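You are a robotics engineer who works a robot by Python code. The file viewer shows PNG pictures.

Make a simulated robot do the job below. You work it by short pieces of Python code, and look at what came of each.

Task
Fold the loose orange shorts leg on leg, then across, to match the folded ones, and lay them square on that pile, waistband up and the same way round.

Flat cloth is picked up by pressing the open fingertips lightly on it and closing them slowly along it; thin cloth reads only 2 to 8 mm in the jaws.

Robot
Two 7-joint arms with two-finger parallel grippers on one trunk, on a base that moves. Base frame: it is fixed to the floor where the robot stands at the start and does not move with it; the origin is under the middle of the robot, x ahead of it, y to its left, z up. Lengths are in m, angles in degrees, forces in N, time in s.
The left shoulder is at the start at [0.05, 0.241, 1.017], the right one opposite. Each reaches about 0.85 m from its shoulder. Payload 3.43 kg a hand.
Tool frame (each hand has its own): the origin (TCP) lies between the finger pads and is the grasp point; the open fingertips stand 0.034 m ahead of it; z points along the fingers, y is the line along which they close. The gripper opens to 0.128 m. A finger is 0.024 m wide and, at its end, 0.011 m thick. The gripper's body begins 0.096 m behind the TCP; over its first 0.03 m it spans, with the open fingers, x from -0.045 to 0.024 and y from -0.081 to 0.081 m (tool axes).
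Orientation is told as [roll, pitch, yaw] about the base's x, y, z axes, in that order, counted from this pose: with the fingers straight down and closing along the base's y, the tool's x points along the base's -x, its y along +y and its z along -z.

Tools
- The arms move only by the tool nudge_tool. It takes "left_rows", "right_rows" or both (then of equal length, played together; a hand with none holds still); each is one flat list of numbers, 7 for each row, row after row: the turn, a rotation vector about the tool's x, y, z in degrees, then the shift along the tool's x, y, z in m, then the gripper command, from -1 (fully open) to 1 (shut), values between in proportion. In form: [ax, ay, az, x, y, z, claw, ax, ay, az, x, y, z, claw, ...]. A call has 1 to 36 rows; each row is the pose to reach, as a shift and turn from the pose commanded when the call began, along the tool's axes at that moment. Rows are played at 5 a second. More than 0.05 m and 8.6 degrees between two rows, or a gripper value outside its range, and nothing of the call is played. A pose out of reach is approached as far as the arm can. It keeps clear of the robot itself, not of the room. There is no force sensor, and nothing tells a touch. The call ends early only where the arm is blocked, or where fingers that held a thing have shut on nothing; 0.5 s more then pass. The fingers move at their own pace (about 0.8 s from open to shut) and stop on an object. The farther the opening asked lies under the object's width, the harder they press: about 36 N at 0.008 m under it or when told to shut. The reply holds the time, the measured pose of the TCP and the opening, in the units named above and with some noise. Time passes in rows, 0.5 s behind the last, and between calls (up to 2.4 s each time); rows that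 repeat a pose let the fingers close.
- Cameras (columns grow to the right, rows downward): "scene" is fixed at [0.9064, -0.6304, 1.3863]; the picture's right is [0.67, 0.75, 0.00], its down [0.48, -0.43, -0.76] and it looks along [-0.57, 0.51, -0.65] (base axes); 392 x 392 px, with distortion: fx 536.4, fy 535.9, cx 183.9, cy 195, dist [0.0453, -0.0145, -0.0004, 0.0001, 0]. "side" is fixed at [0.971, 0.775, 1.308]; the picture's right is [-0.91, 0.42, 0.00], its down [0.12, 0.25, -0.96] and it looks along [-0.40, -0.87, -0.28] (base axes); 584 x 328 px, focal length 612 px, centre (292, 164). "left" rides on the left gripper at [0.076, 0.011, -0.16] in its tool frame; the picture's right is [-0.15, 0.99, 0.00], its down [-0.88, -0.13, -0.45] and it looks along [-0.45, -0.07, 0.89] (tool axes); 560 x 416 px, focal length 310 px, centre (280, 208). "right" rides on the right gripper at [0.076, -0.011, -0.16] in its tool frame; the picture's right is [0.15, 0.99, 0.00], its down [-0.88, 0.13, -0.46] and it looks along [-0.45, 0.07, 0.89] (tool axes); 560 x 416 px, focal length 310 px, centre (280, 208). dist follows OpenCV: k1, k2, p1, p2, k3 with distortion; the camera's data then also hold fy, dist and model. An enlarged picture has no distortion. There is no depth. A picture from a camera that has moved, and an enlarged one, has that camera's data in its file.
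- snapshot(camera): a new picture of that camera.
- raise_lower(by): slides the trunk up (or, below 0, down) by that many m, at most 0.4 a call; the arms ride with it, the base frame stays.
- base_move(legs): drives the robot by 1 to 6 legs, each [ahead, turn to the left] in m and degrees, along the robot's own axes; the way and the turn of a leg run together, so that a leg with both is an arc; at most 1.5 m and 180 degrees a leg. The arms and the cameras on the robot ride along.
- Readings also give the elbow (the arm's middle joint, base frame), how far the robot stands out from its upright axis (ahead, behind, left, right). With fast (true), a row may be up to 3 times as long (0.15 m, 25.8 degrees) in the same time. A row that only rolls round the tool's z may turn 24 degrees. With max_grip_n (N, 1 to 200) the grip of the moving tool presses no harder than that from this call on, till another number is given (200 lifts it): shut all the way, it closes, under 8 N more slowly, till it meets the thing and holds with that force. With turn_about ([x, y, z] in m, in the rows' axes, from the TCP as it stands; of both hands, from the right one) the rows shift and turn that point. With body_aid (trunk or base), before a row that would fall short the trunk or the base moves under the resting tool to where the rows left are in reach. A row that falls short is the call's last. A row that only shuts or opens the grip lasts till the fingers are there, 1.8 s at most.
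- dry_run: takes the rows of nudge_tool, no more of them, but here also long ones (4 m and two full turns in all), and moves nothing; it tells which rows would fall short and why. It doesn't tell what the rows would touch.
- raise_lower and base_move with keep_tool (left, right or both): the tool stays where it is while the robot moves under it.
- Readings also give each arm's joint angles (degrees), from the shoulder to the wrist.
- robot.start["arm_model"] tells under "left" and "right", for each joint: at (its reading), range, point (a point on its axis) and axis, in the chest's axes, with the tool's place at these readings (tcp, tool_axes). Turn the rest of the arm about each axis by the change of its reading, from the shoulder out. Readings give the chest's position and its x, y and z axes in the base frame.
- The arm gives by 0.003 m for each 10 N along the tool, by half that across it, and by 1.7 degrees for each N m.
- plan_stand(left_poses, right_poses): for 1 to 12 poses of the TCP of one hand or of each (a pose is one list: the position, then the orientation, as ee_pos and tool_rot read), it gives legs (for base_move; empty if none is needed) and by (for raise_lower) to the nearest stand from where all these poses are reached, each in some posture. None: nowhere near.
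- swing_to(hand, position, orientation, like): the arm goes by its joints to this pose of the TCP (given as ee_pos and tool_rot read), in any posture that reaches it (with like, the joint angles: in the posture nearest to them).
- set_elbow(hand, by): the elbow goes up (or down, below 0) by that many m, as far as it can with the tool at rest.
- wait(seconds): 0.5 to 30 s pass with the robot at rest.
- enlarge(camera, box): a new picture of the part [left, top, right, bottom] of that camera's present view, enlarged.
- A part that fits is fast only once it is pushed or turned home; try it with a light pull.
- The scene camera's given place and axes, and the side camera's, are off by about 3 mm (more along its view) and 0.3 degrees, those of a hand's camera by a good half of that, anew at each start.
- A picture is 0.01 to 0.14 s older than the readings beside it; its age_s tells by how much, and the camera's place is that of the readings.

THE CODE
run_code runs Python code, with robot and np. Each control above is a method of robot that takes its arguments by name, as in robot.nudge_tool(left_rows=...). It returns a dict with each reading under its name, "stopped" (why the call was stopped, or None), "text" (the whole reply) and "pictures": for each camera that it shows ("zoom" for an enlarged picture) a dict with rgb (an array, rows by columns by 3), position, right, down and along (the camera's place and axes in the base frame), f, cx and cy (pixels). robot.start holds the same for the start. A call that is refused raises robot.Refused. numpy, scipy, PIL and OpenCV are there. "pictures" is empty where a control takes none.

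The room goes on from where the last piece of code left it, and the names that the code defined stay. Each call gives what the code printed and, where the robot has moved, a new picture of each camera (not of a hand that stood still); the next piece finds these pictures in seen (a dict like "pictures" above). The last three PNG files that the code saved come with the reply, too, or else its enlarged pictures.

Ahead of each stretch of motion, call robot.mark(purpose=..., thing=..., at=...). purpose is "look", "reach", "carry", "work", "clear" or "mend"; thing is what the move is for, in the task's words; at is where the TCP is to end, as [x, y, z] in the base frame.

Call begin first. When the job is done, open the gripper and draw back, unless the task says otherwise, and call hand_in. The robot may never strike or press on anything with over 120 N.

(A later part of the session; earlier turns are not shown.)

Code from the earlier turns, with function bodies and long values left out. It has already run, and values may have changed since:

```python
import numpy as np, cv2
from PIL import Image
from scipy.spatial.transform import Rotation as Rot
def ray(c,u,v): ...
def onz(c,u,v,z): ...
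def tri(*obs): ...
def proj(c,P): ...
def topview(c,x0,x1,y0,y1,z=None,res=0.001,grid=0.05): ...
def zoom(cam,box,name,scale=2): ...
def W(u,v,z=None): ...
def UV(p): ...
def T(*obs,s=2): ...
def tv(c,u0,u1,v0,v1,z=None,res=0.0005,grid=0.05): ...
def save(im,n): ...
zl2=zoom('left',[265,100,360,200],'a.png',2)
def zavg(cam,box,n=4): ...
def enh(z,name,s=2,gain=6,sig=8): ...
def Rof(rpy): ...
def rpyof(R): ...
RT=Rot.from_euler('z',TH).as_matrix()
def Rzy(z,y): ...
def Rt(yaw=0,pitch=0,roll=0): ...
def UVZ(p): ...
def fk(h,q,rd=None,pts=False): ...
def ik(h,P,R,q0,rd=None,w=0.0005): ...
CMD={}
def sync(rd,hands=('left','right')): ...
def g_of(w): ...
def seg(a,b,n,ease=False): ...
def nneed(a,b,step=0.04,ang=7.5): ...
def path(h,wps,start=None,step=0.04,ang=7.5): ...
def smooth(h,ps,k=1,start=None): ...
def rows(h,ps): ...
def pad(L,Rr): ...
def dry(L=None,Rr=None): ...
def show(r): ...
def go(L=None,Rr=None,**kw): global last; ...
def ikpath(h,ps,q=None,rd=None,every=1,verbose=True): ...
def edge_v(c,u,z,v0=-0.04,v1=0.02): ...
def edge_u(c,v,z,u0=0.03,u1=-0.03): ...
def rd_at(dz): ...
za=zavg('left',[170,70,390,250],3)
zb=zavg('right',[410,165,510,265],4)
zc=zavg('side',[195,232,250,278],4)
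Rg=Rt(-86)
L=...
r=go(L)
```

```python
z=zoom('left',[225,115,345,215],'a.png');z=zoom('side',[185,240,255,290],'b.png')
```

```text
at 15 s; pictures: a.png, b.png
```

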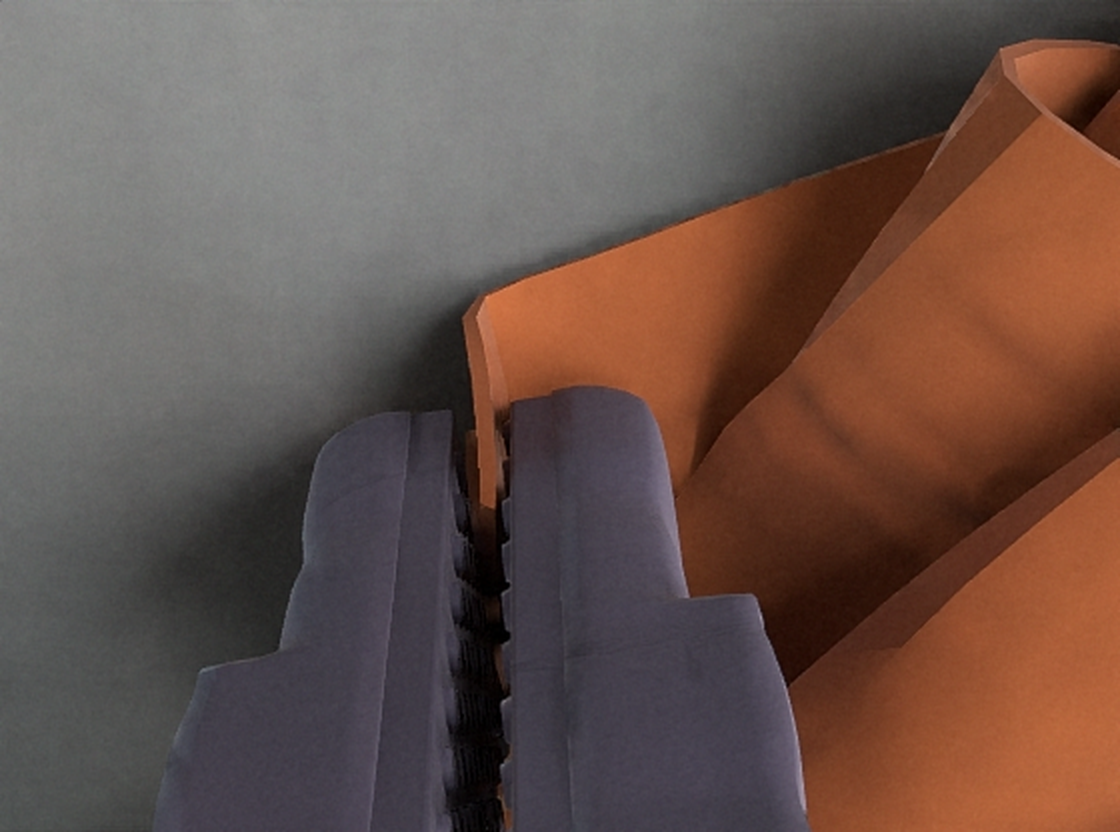

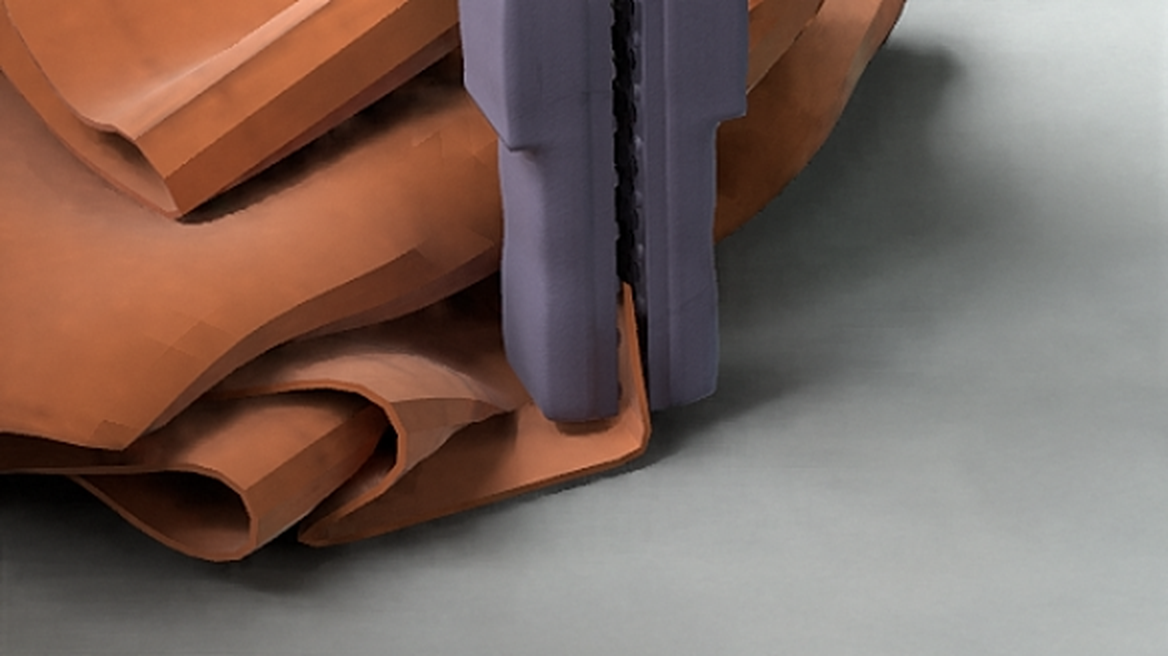

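```python
robot.mark(purpose='work',thing='loose orange shorts: lift to hang them out',at=list(W(0.26,-0.2,1.26)))
L=path('left',[((0.243,-0.195,0.85),Rt(-84),1,2),((0.25,-0.19,0.96),Rt(-55,0,-8),1),((0.26,-0.2,1.11),Rt(-10,0,-30),1)],ang=7)
ikpath('left',L);dry(L)
r=go(L)
```

```text
left 14 [127.  24. -96.  65. 143. -94.  40.] 0.0 0.0 elbow [0.0739 0.0975 1.1923]
15 rows; every row is in reach
t 18.3 stopped None chest z 1.0178
left uvz [ 0.2601 -0.2003  1.1099] rot [-30.1, 0.0, -15.9] w 0.003 q [127.6, 24.0, -96.3, 66.0, 142.8, -93.0, 40.6] elb [0.0739 0.0994 1.194 ] err [ 0.     -0.0003 -0.0001]
right uvz [ 0.1169 -0.5524  1.0575] rot [0.3, 0.1, -5.5] w 0.128 q [-5.8, 128.1, 39.7, 108.1, -42.7, 102.0, -140.6] elb [-0.1142 -0.7293  1.216 ] err [ 0.0005 -0.0002 -0.0003]
at 18 s; pictures: scene, left, side
```

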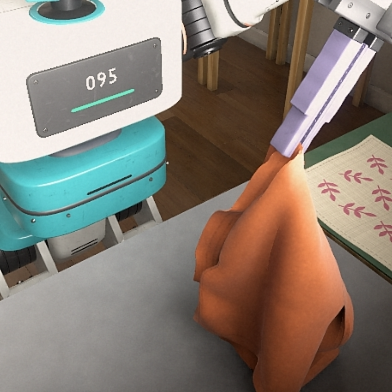

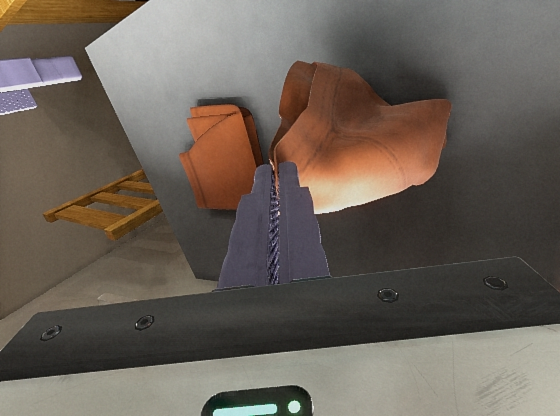

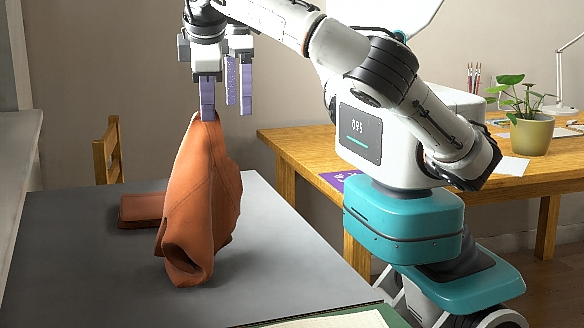

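```python
r=robot.raise_lower(by=0.15);last=r;sync(r);show(r)
P3={c:robot.snapshot(camera=c)['pictures'][c] for c in ('side','scene','left','right')}
z=zoom('side',[110,20,310,290],'a.png',2.5);zs1=z
zl=zoom('left',[200,40,440,230],'b.png');
zsc=zoom('scene',[170,0,392,392],'c.png',2.5)
```

```text
t 22.9 stopped None chest z 1.1665
left uvz [ 0.2604 -0.1997  1.2591] rot [-30.1, 0.0, -16.0] w 0.003 q [127.8, 23.9, -96.8, 65.8, 143.2, -93.0, 40.3] elb [0.073  0.0983 1.343 ] err [0. 0. 0.]
right uvz [ 0.1172 -0.5522  1.207 ] rot [0.3, 0.2, -5.5] w 0.128 q [-5.9, 128.2, 39.7, 107.9, -42.7, 102.1, -140.7] elb [-0.1143 -0.7283  1.366 ] err [0. 0. 0.]
at 25 s; pictures: scene, right, left, side, a.png, b.png, c.png
```

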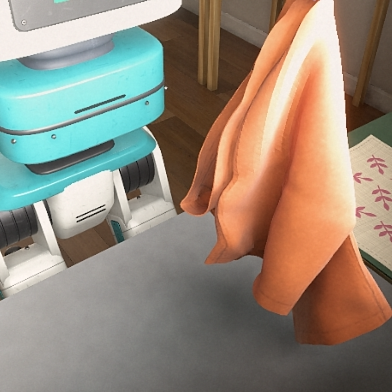

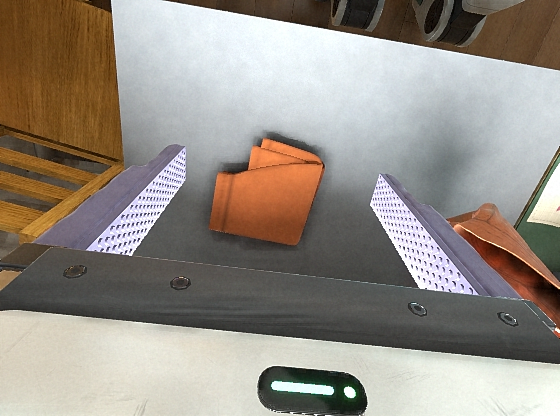

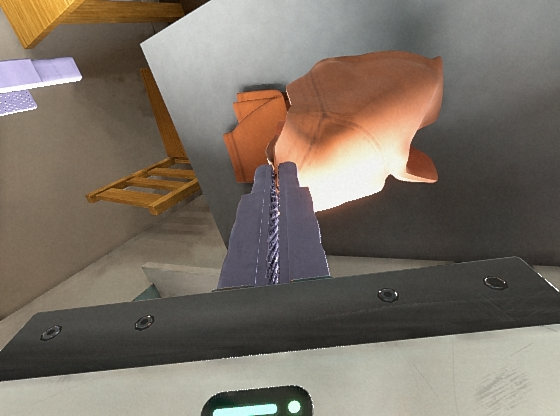

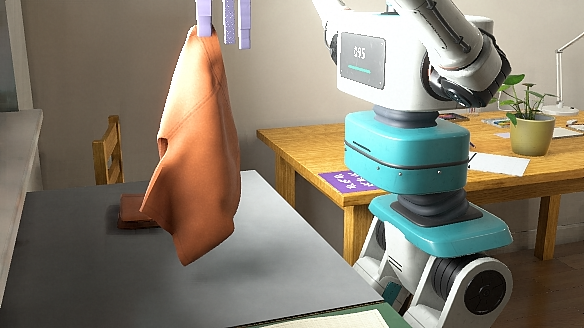

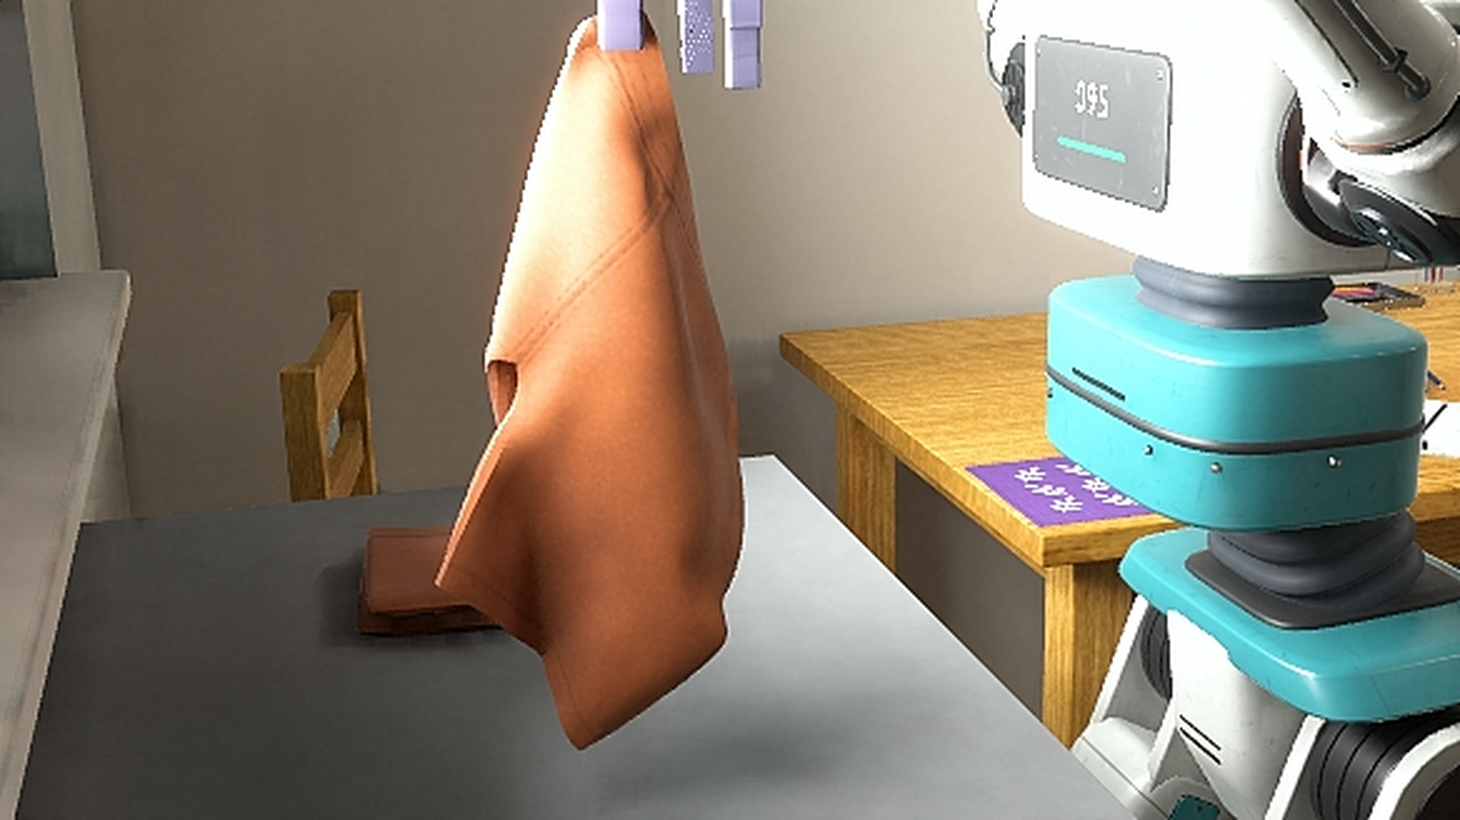

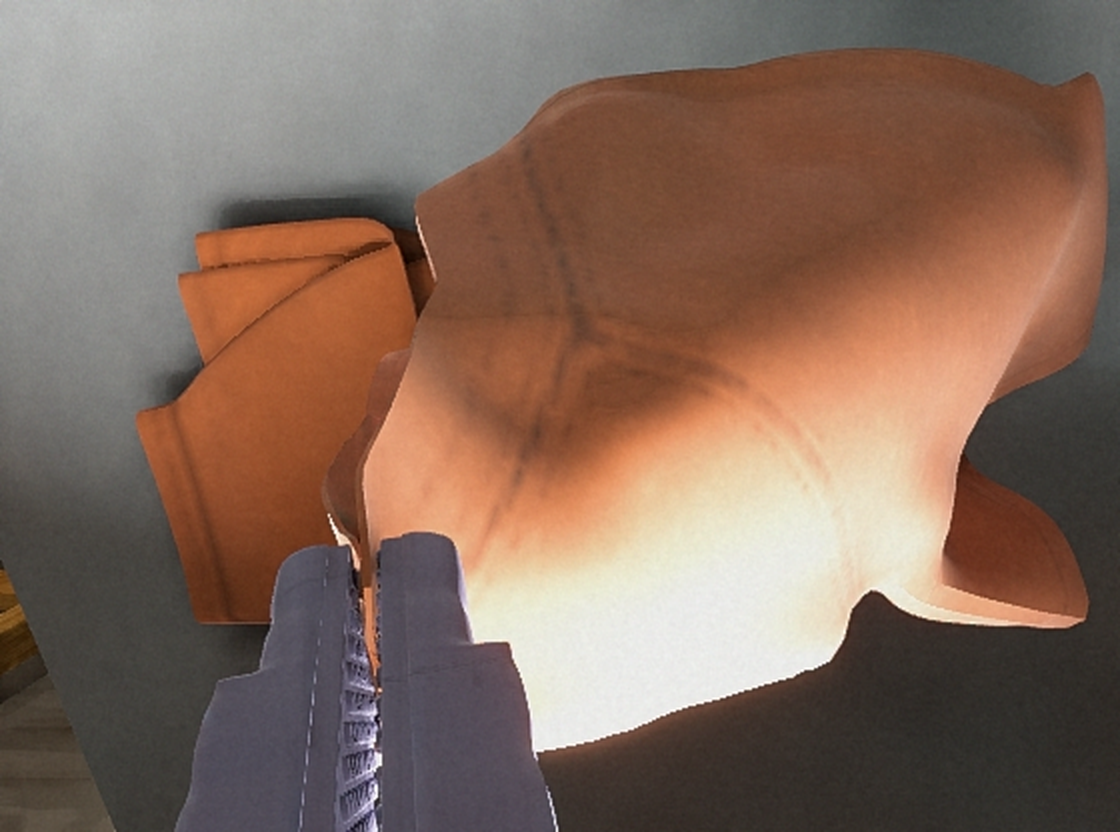

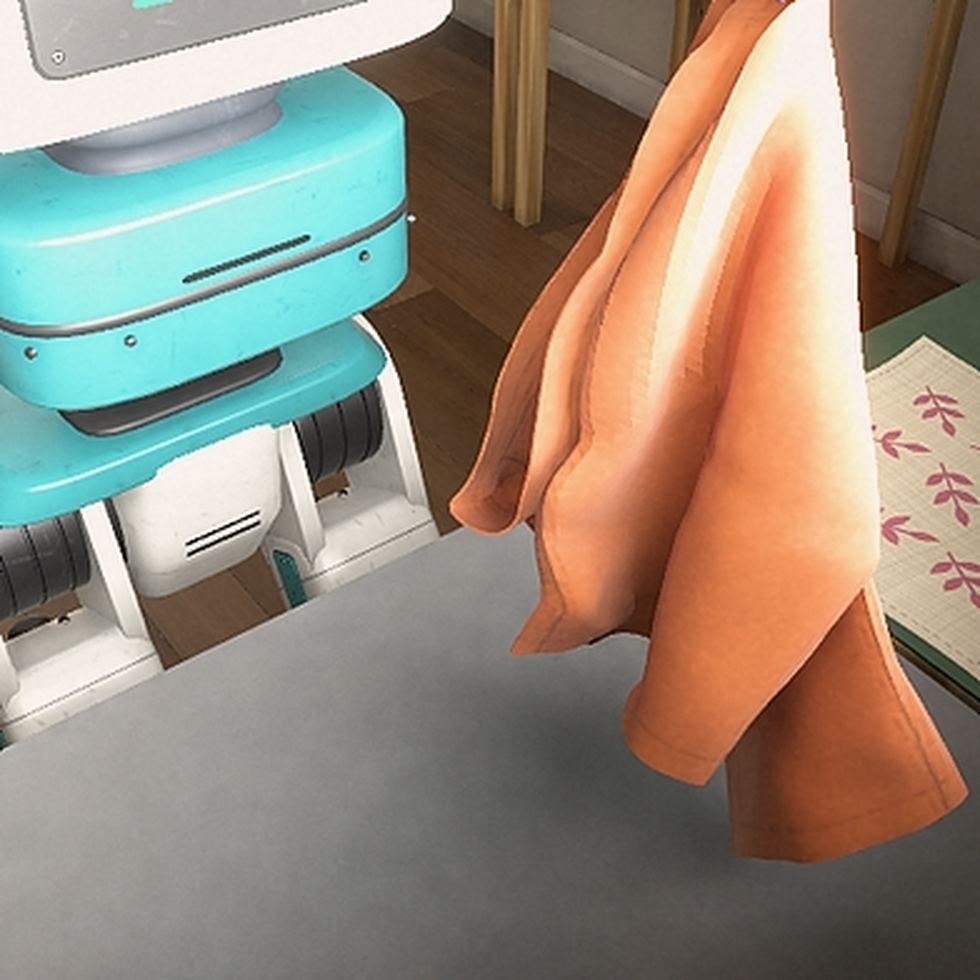

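```python
def T2(*obs):
    X,e=tri(*[(c,u/s,v/s) for c,u,v,s in obs]);return UVZ(X),e
tip=CMD['left'][0]+CMD['left'][1]@[0,0,0.034];print('tip',UVZ(tip))
print('junction',T2((zs1,668,203,2.5),(zl,583,335,2)))
print('crotch',T2((zs1,500,360,2.5),(zl,865,590,2),(zsc,868,585,2.5)))
print('inner hem',T2((zs1,438,585,2.5),(zl,1085,620,2),(zsc,968,795,2.5)))
zr=zavg('right',[430,180,560,330],3);Image.fromarray(zr['rgb'].astype(np.uint8)).resize((1120,832),Image.LANCZOS).save('a.png')
zs2=zavg('scene',[170,60,290,280],3);Image.fromarray(zs2['rgb'].astype(np.uint8)).resize((1176,1176),Image.LANCZOS).save('b.png')
enh(zs2,'c.png',3,gain=8)
```

```text
tip [ 0.2575 -0.2165  1.2297]
junction (array([ 0.2359, -0.2179,  1.1367]), [0.0033, 0.0033])
crotch (array([ 0.3392, -0.2087,  1.0408]), [0.01, 0.0071, 0.0094])
inner hem (array([ 0.39  , -0.1695,  0.9296]), [0.0063, 0.0064, 0.0047])
at 28 s; pictures: a.png, b.png, c.png
```

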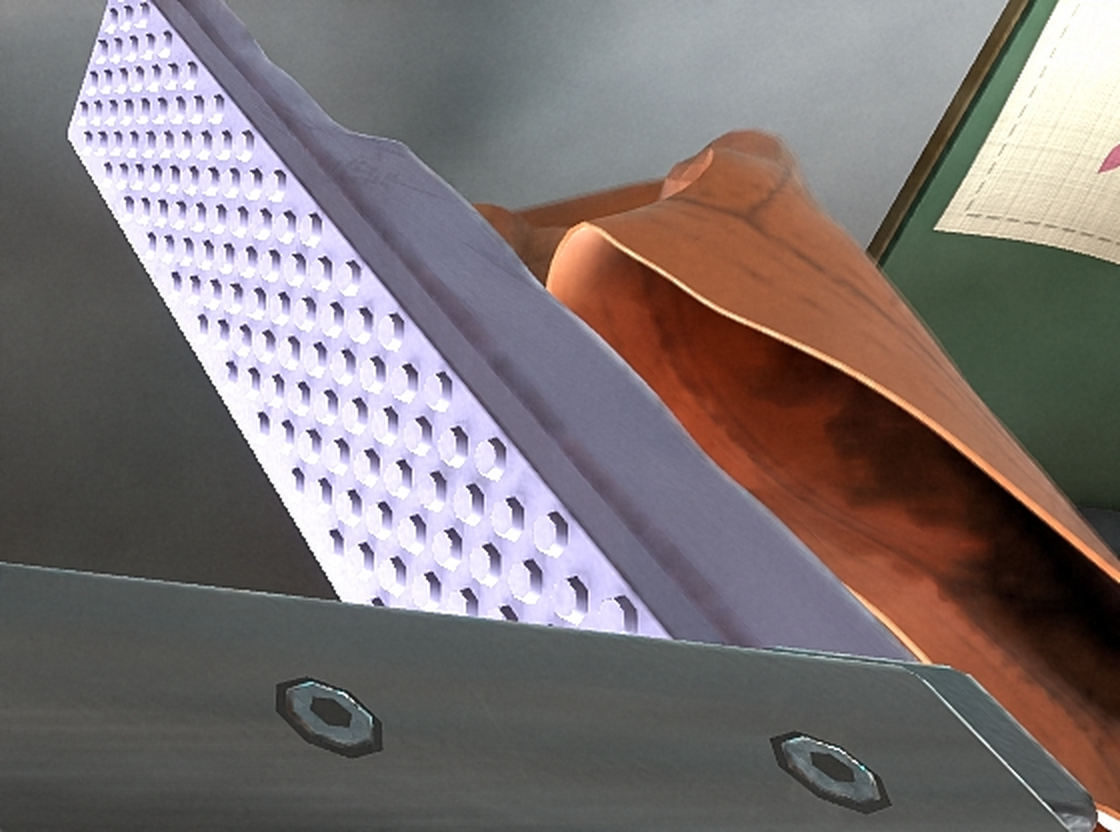

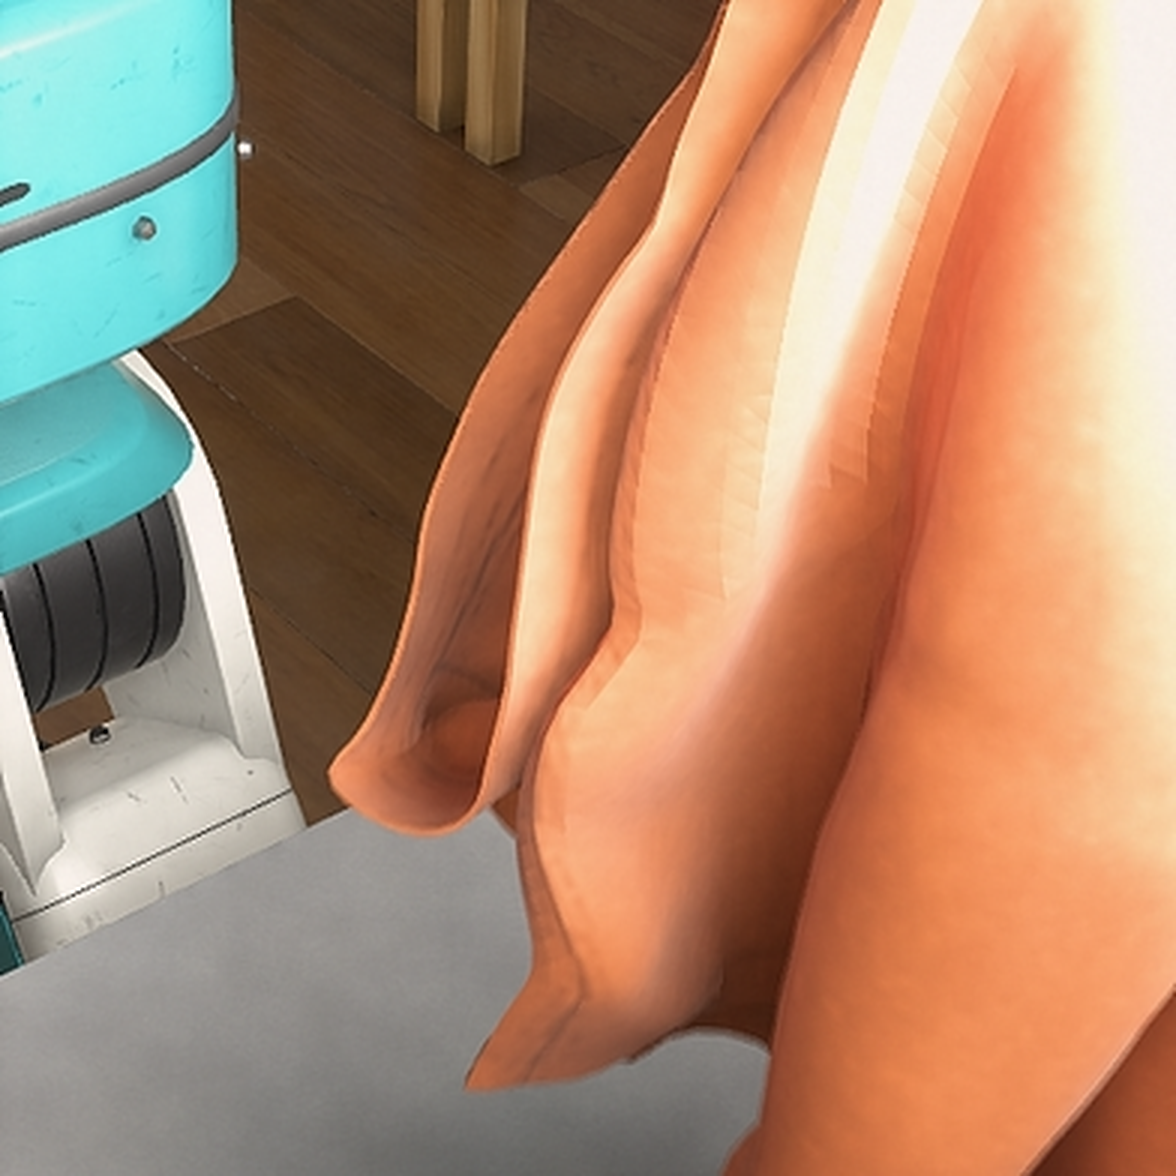

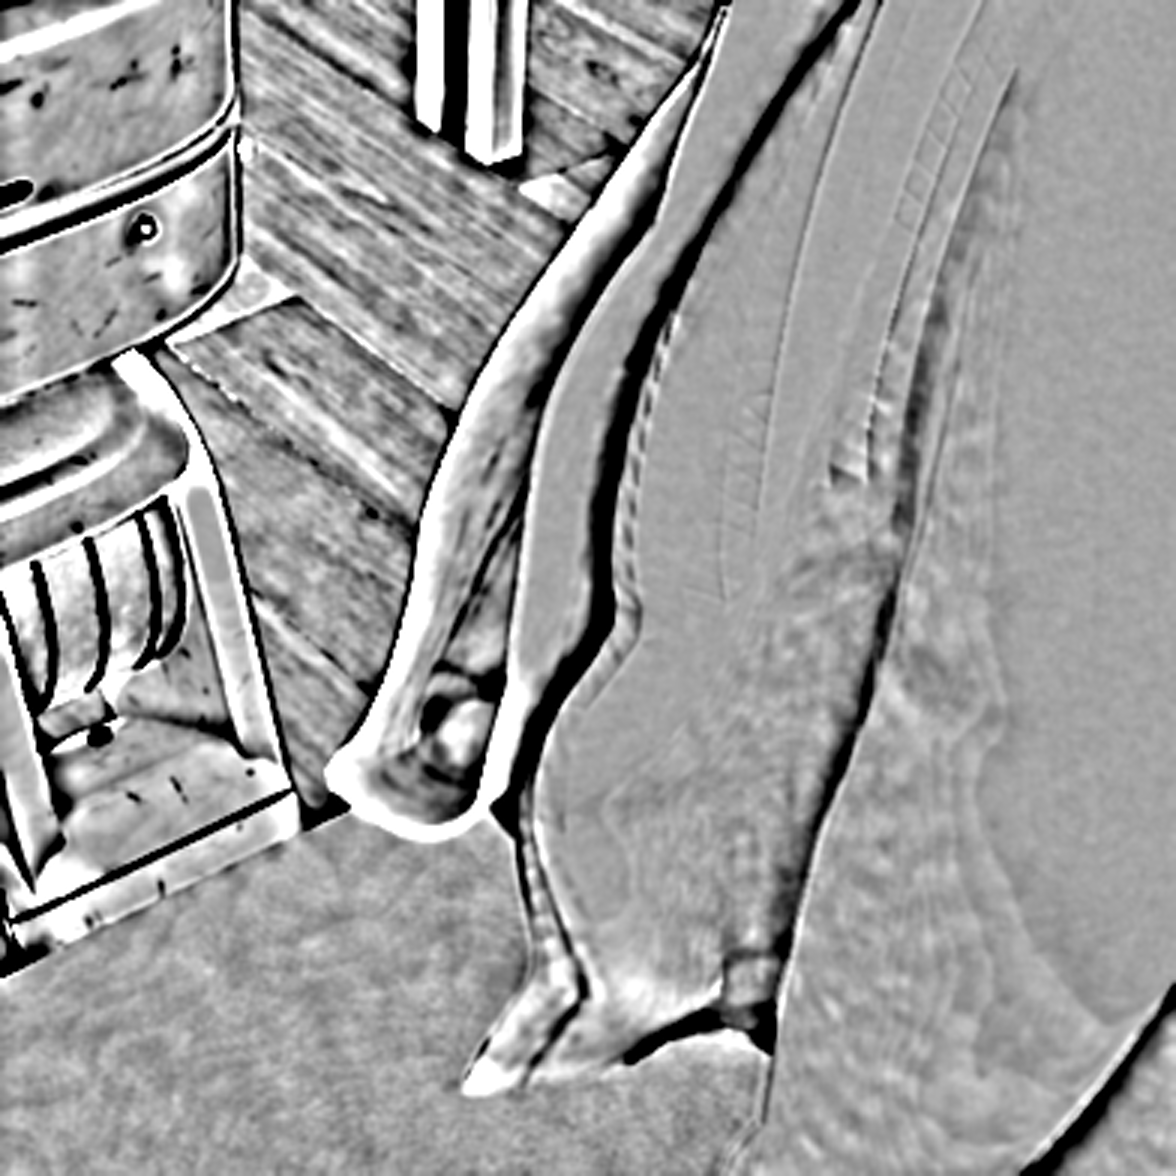

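```python
def curve_tri(c1,pts1,s1,c2,pts2,s2):
    p2=np.array(pts2,float);t=np.linspace(0,len(p2)-1,200);d=np.stack([np.interp(t,range(len(p2)),p2[:,k]) for k in (0,1)],1)
    for u,v in pts1:
        best=min(((tri((c1,u/s1,v/s1),(c2,a/s2,b/s2)),a,b) for a,b in d),key=lambda x:x[0][1][0])
        print((u,v),UVZ(best[0][0]),best[0][1],round(best[1]),round(best[2]))
e1=[(720,5),(700,55),(640,135),(560,255),(490,360),(435,480),(412,590),(385,690),(345,750),(330,778),(350,808),(400,830),(440,833)]
curve_tri(zr,[(1120,580),(1000,475),(900,400),(800,350),(720,310),(650,265),(600,230),(585,224),(565,235),(550,270)],2,zs2,e1,3)
e2=[(440,833),(475,812),(490,770),(505,680),(520,560),(540,430),(575,335),(640,250),(660,200),(690,100)]
curve_tri(zr,[(860,600),(925,660)],2,zs2,e2,3)
print(proj(zr,W(0.2359,-0.2179,1.1367))*2)
```

```text
(1120, 580) [ 0.2074 -0.2488  1.1238] [0.0001, 0.0001] 588 213
(1000, 475) [ 0.2014 -0.259   1.1023] [0.0, 0.0] 517 320
(900, 400) [ 0.1982 -0.2673  1.0841] [0.0003, 0.0003] 468 408
(800, 350) [ 0.1992 -0.2764  1.0662] [0.0001, 0.0001] 429 507
(720, 310) [ 0.2011 -0.282   1.0491] [0.0002, 0.0002] 411 593
(650, 265) [ 0.2013 -0.2873  1.0309] [0.0002, 0.0002] 388 677
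(600, 230) [ 0.1997 -0.2936  1.019 ] [0.0001, 0.0001] 356 733
(585, 224) [ 0.1998 -0.296   1.0165] [0.0002, 0.0002] 347 748
(565, 235) [ 0.2029 -0.2999  1.0176] [0.0, 0.0] 340 759
(550, 270) [ 0.2189 -0.2896  1.0045] [0.0, 0.0] 430 832
(860, 600) [ 0.2312 -0.2755  1.107 ] [0.0, 0.0] 550 402
(925, 660) [ 0.2329 -0.2715  1.1211] [0.0001, 0.0001] 579 330
[1245.1552  765.207 ]
at 28 s; pictures: none, as the robot has not moved
```

```python
Rg=Rt(-90,-67)
pre=(0.215,-0.37,1.05)
robot.mark(purpose='reach',thing='other side of the waistband',at=list(W(*pre)))
Rr=path('right',[(pre,Rg,g_of(0.075))],ang=8)
ikpath('right',Rr);dry(None,Rr)
```

```text
right 13 [ -49.  123.   32.  111.    7.   45. -105.] 0.0 0.0 elbow [-0.0053 -0.7464  1.2707]
14 rows; every row is in reach
at 29 s; pictures: scene, side
```

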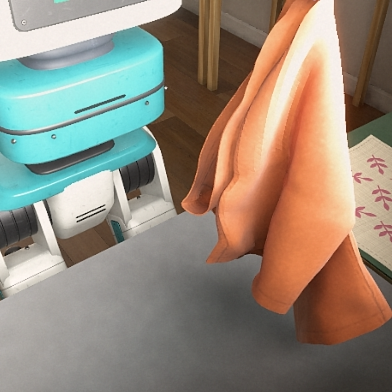

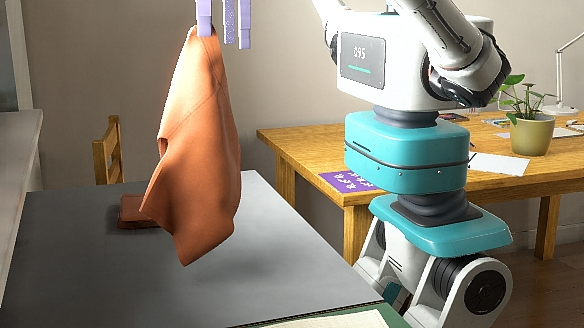

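```python
r=go(None,Rr)
def big(z,name,s=2,gain=1.0):
    im=Image.fromarray(np.clip(z['rgb']*gain,0,255).astype(np.uint8));im.resize((int(im.width*s),int(im.height*s)),Image.LANCZOS).save(name)
zr=zavg('right',[140,70,440,290],2);big(zr,'a.png')
zs2=zavg('scene',[120,80,300,280],2);big(zs2,'b.png',3)
```

```text
t 32.4 stopped None chest z 1.1665
left uvz [ 0.2599 -0.2001  1.26  ] rot [-30.1, 0.0, -16.0] w 0.003 q [127.9, 23.8, -96.8, 65.7, 143.2, -93.1, 40.3] elb [0.073  0.0983 1.344 ] err [-0.0005 -0.0004  0.0009]
right uvz [ 0.2147 -0.3703  1.0504] rot [0.0, 67.3, -96.1] w 0.0749 q [-49.5, 122.2, 33.5, 110.7, 5.8, 45.3, -104.1] elb [-0.0065 -0.7489  1.267 ] err [-0.0004 -0.0002  0.0004]
at 33 s; pictures: scene, right, side, a.png, b.png
```

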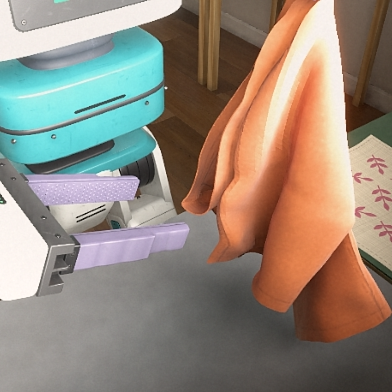

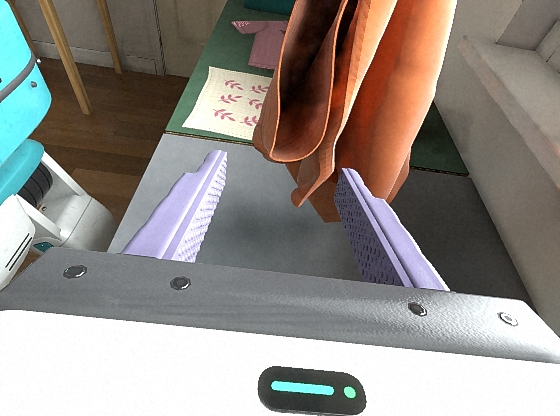

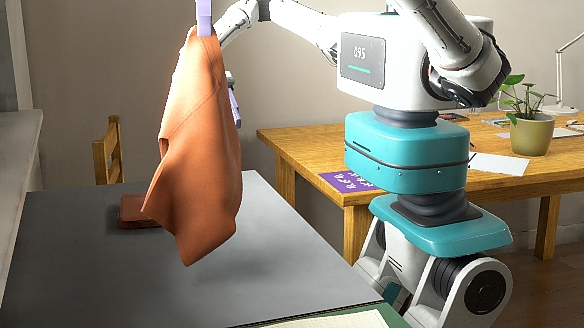

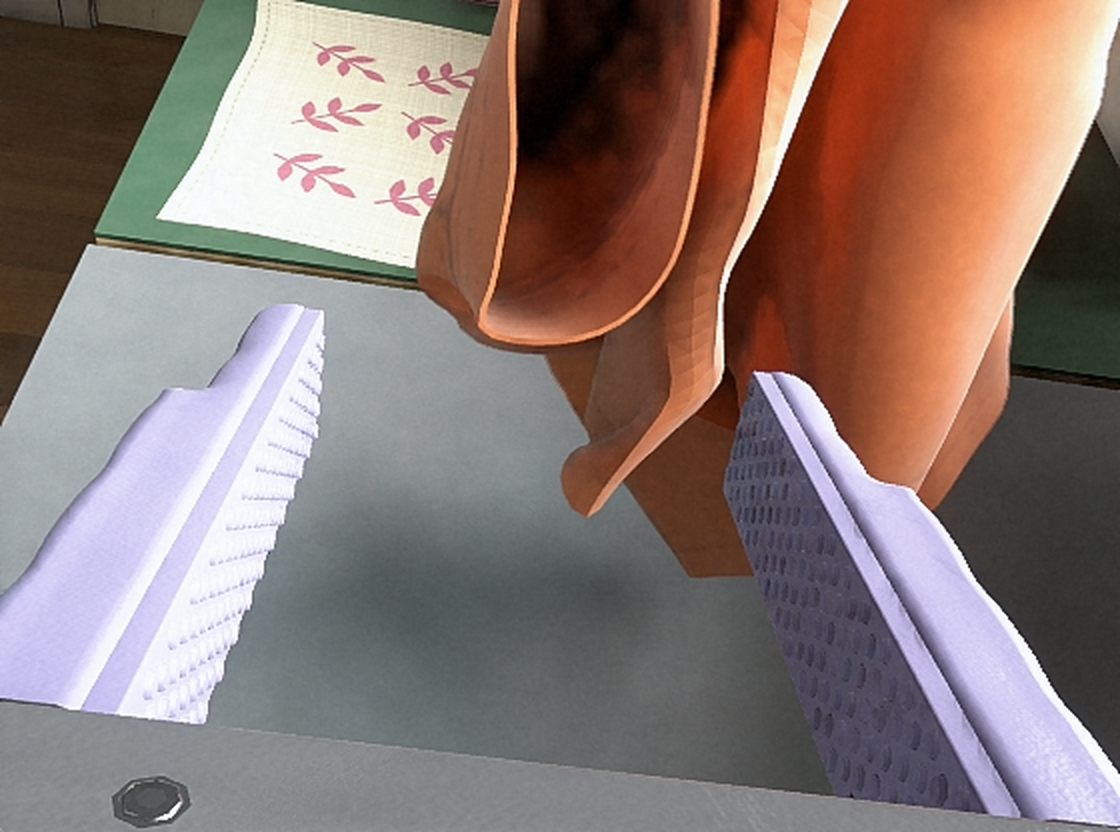

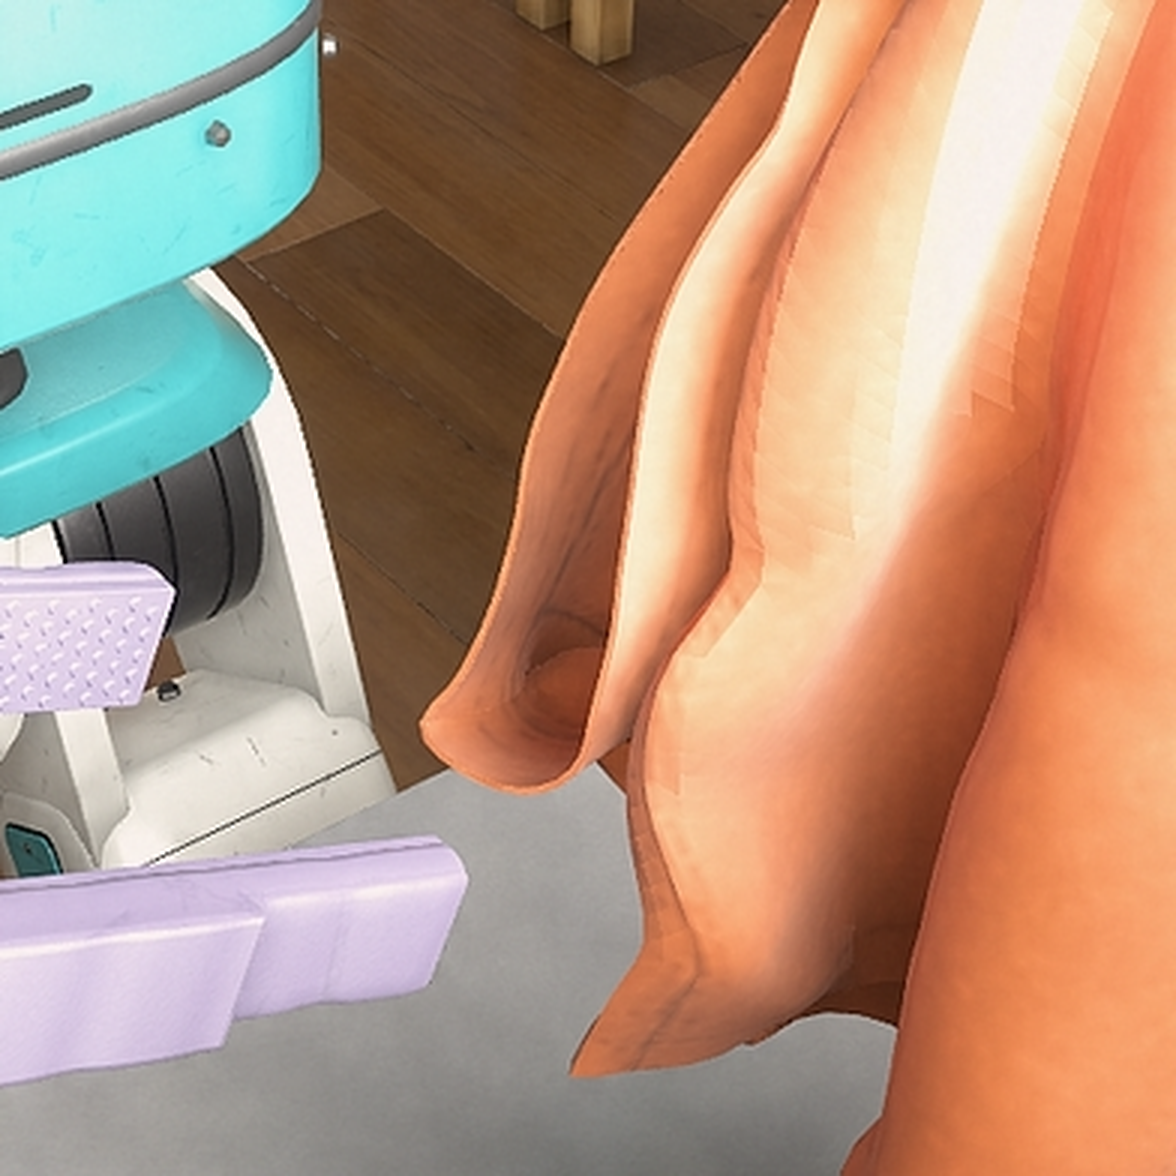

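```python
print('kink',T2((zr,481,325,2),(zs2,422,730,3)))
print('legtip',T2((zr,590,515,2),(zs2,572,1075,3)))
e1=[(810,0),(740,85),(660,190),(580,315),(530,445),(515,560),(490,630),(455,690),(422,730)]
curve_tri(zr,[(512,20),(513,120),(508,200),(495,280)],2,zs2,e1,3)
e2=[(422,730),(450,765),(500,790),(540,792),(580,765),(600,660),(620,560),(635,420),(660,320),(720,210),(775,130)]
curve_tri(zr,[(520,342),(580,340),(630,315),(675,260),(695,190),(712,50)],2,zs2,e2,3)
e3=[(572,1075),(620,990),(645,930),(635,830),(635,740),(660,675),(700,620),(730,560),(730,430),(760,320),(800,210),(850,100)]
curve_tri(zr,[(640,460),(690,410),(718,370),(720,285),(750,220),(780,150),(820,50)],2,zs2,e3,3)
```

```text
kink (array([ 0.2069, -0.3043,  1.0232]), [0.0027, 0.0027])
legtip (array([ 0.2413, -0.2949,  0.9583]), [0.0024, 0.0024])
(512, 20) [ 0.2041 -0.2772  1.0776] [0.0001, 0.0001] 547 401
(513, 120) [ 0.2068 -0.2839  1.0615] [0.0002, 0.0002] 523 498
(508, 200) [ 0.2081 -0.2881  1.046 ] [0.0001, 0.0001] 506 584
(495, 280) [ 0.2077 -0.2953  1.0314] [0.0, 0.0] 471 663
(520, 342) [ 0.216  -0.2805  1.0029] [0.0, 0.0] 563 777
(580, 340) [ 0.2251 -0.3164  1.0366] [0.0, 0.0] 430 741
(630, 315) [ 0.2369 -0.2956  1.0275] [0.0001, 0.0001] 571 771
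(675, 260) [ 0.2426 -0.2969  1.0438] [0.0002, 0.0002] 588 721
(695, 190) [ 0.243  -0.2948  1.0588] [0.0002, 0.0002] 603 647
(712, 50) [ 0.2399 -0.2888  1.0838] [0.0002, 0.0002] 626 499
(640, 460) [ 0.249  -0.2929  0.9818] [0.0002, 0.0002] 617 995
(690, 410) [ 0.2562 -0.2945  1.0021] [0.0, 0.0] 641 941
(718, 370) [ 0.2586 -0.297   1.0171] [0.0002, 0.0002] 641 892
(720, 285) [ 0.2534 -0.2953  1.0383] [0.0001, 0.0001] 635 777
(750, 220) [ 0.255  -0.2948  1.0544] [0.0001, 0.0001] 648 705
(780, 150) [ 0.2574 -0.2899  1.0673] [0.0001, 0.0001] 686 640
(820, 50) [ 0.26   -0.2842  1.0845] [0.0, 0.0] 730 550
at 33 s; pictures: none, as the robot has not moved
```

```python
robot.mark(purpose='reach',thing='other side of the waistband',at=list(W(0.221,-0.3085,1.024)))
Rr=path('right',[((0.209,-0.348,1.017),Rg,g_of(0.05),2),((0.209,-0.317,1.003),Rg,None,2),((0.221,-0.314,1.010),Rg,None,1),((0.221,-0.3085,1.024),Rg,None,2),(None,None,1.0,4),(None,None,None,1)])
r=go(None,Rr)
zr=zavg('right',[170,50,410,250],1);big(zr,'a.png')
zs2=zavg('scene',[120,120,300,300],1);big(zs2,'b.png',2.5)
```

```text
t 46.1 stopped None chest z 1.1674
left uvz [ 0.2601 -0.1998  1.2599] rot [-30.1, 0.0, -16.0] w 0.003 q [127.8, 23.9, -96.8, 65.9, 143.2, -92.9, 40.3] elb [0.073  0.0983 1.344 ] err [-0.0003 -0.0001  0.0008]
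right uvz [ 0.2208 -0.3088  1.0247] rot [0.3, 67.1, -95.9] w 0.0037 q [-58.0, 131.9, 38.4, 111.2, 15.8, 35.7, -112.3] elb [ 0.0411 -0.7137  1.269 ] err [-0.0003 -0.0003  0.0007]
at 46 s; pictures: scene, right, side, a.png, b.png
```

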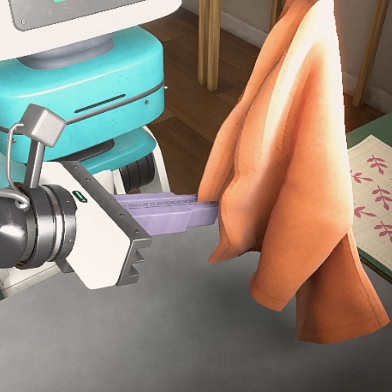

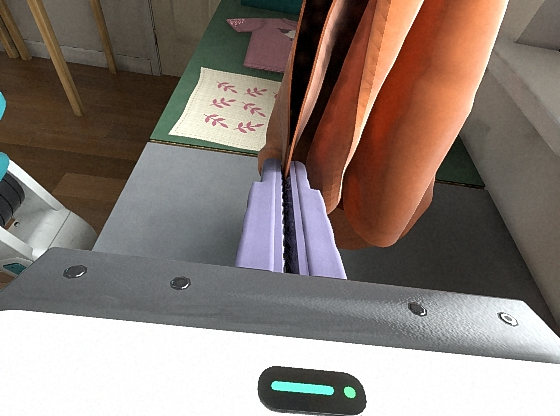

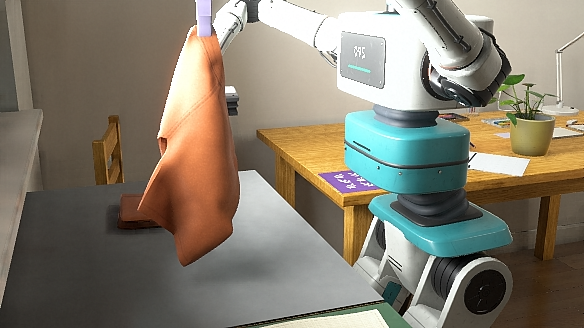

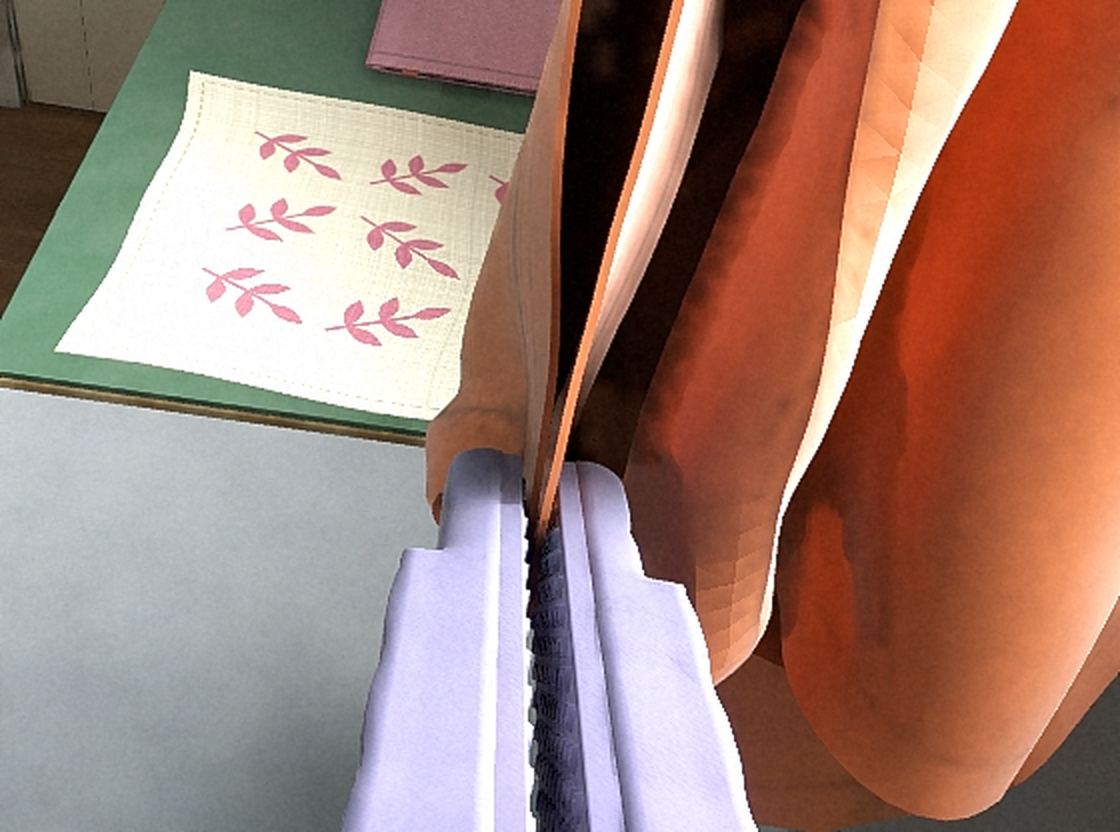

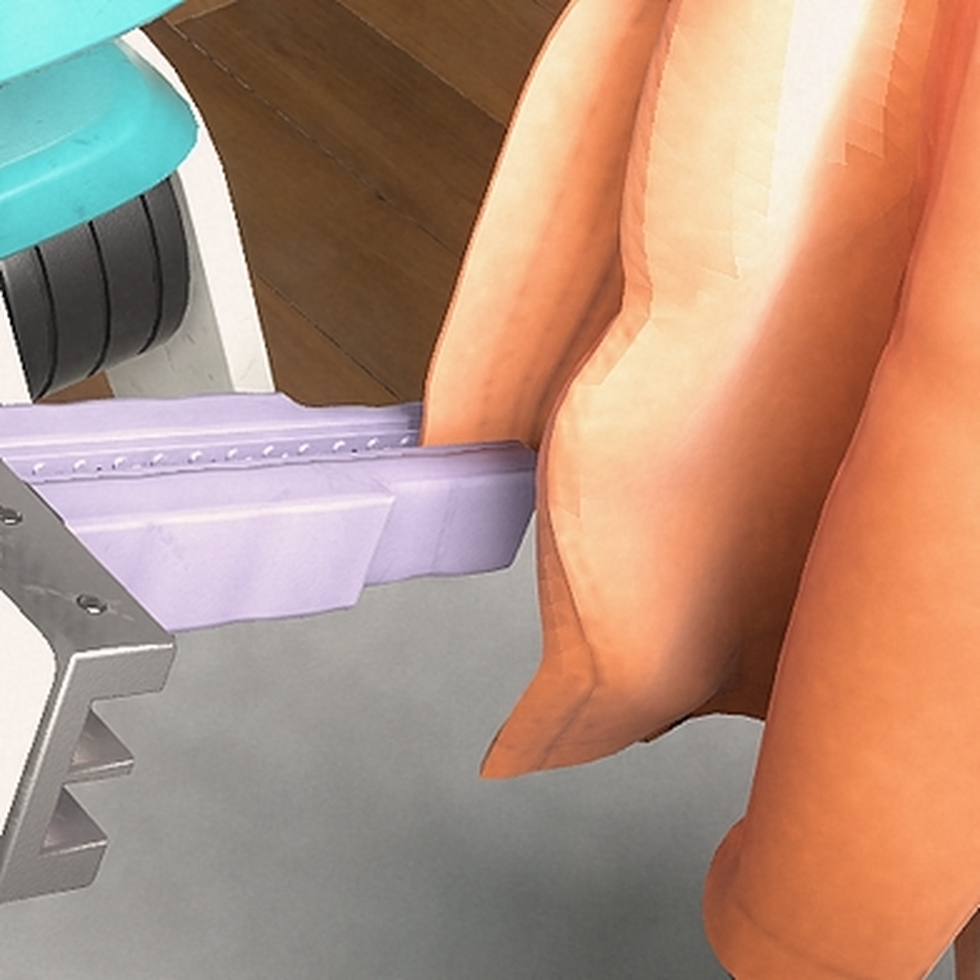

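```python
OFF={'left':np.array([0.016,0,0.034]),'right':np.array([0.012,0,0.008])}
def pinch(h,c=None):
    c=c or CMD[h];return UVZ(c[0]+c[1]@OFF[h])
def ppath(h,wps,start=None):
    "wps: (pinch uvz, R, grip, rows): the pinch point moves straight"
    c=start or CMD[h];cur=[c[0]+c[1]@OFF[h],c[1],c[2]];out=[]
    for w in wps:
        b=[cur[0] if w[0] is None else W(*w[0]),cur[1] if w[1] is None else w[1],cur[2] if w[2] is None else w[2]]
        out+=seg(cur,b,w[3]);cur=b
    return [[p-R@OFF[h],R,g] for p,R,g in out]
print(pinch('left'),pinch('right'),np.linalg.norm(pinch('left')-pinch('right')))
RL=Rzy((0.35,-0.72,-0.6),(-0.5,0.45,-0.7))
RR=Rzy((0.35,0.1,-0.93),(1,0,0))
print(RT.T@RL,RT.T@CMD['left'][1],RT.T@RR,RT.T@CMD['right'][1],sep='\n')
L=ppath('left',[((0.265,-0.15,1.225),Rot.from_matrix([CMD['left'][1],RL]).mean().as_matrix(),1,6),((0.29,-0.095,1.20),RL,1,6)])
Rr=ppath('right',[((0.26,-0.325,1.11),Rot.from_matrix([CMD['right'][1],RR]).mean().as_matrix(),1,6),((0.29,-0.316,1.20),RR,1,6)])
print([round(float(np.linalg.norm(pinch('left',a)-pinch('right',b))),3) for a,b in zip(L,Rr)])
ikpath('left',L);ikpath('right',Rr);dry(L,Rr)
```

```text
[ 0.2417 -0.2137  1.2297] [ 0.221  -0.2964  1.0319] 0.2153722564271569
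[[-0.7996 -0.4882  0.3498]
 [-0.563   0.4063 -0.7197]
 [ 0.2092 -0.7724 -0.5997]]
[[-0.9851  0.1487 -0.0862]
 [ 0.1719  0.8523 -0.494 ]
 [ 0.     -0.5015 -0.8652]]
[[ 0.      0.9366  0.3505]
 [ 0.9943 -0.0375  0.1001]
 [ 0.1069  0.3484 -0.9312]]
[[-0.      1.     -0.    ]
 [ 0.3907  0.      0.9205]
 [ 0.9205  0.     -0.3907]]
[0.209, 0.205, 0.203, 0.203, 0.205, 0.209, 0.206, 0.205, 0.206, 0.209, 0.214, 0.221]
left 11 [ 129.   63. -105.   98.  137.  -60.   73.] 0.0 0.0 elbow [-0.0347  0.2576  1.2634]
right 10 [-56. 145.  90.  98. -73.  84. -23.] 0.0094 3.2 elbow [ 0.0696 -0.6525  1.3152]
right 11 [-54. 145.  90.  98. -74.  85. -23.] 0.0194 6.5 elbow [ 0.0645 -0.6525  1.3225]
12 rows; right hand would fall short: row 11, 12 (row 11: joint 2 at its end (1 is at the shoulder); short by 0.008 m and 3.0 degrees; another posture of the arm reaches the last pose; with body_aid the robot looks for a place from which the rows are in reach)
at 46 s; pictures: scene, side
```

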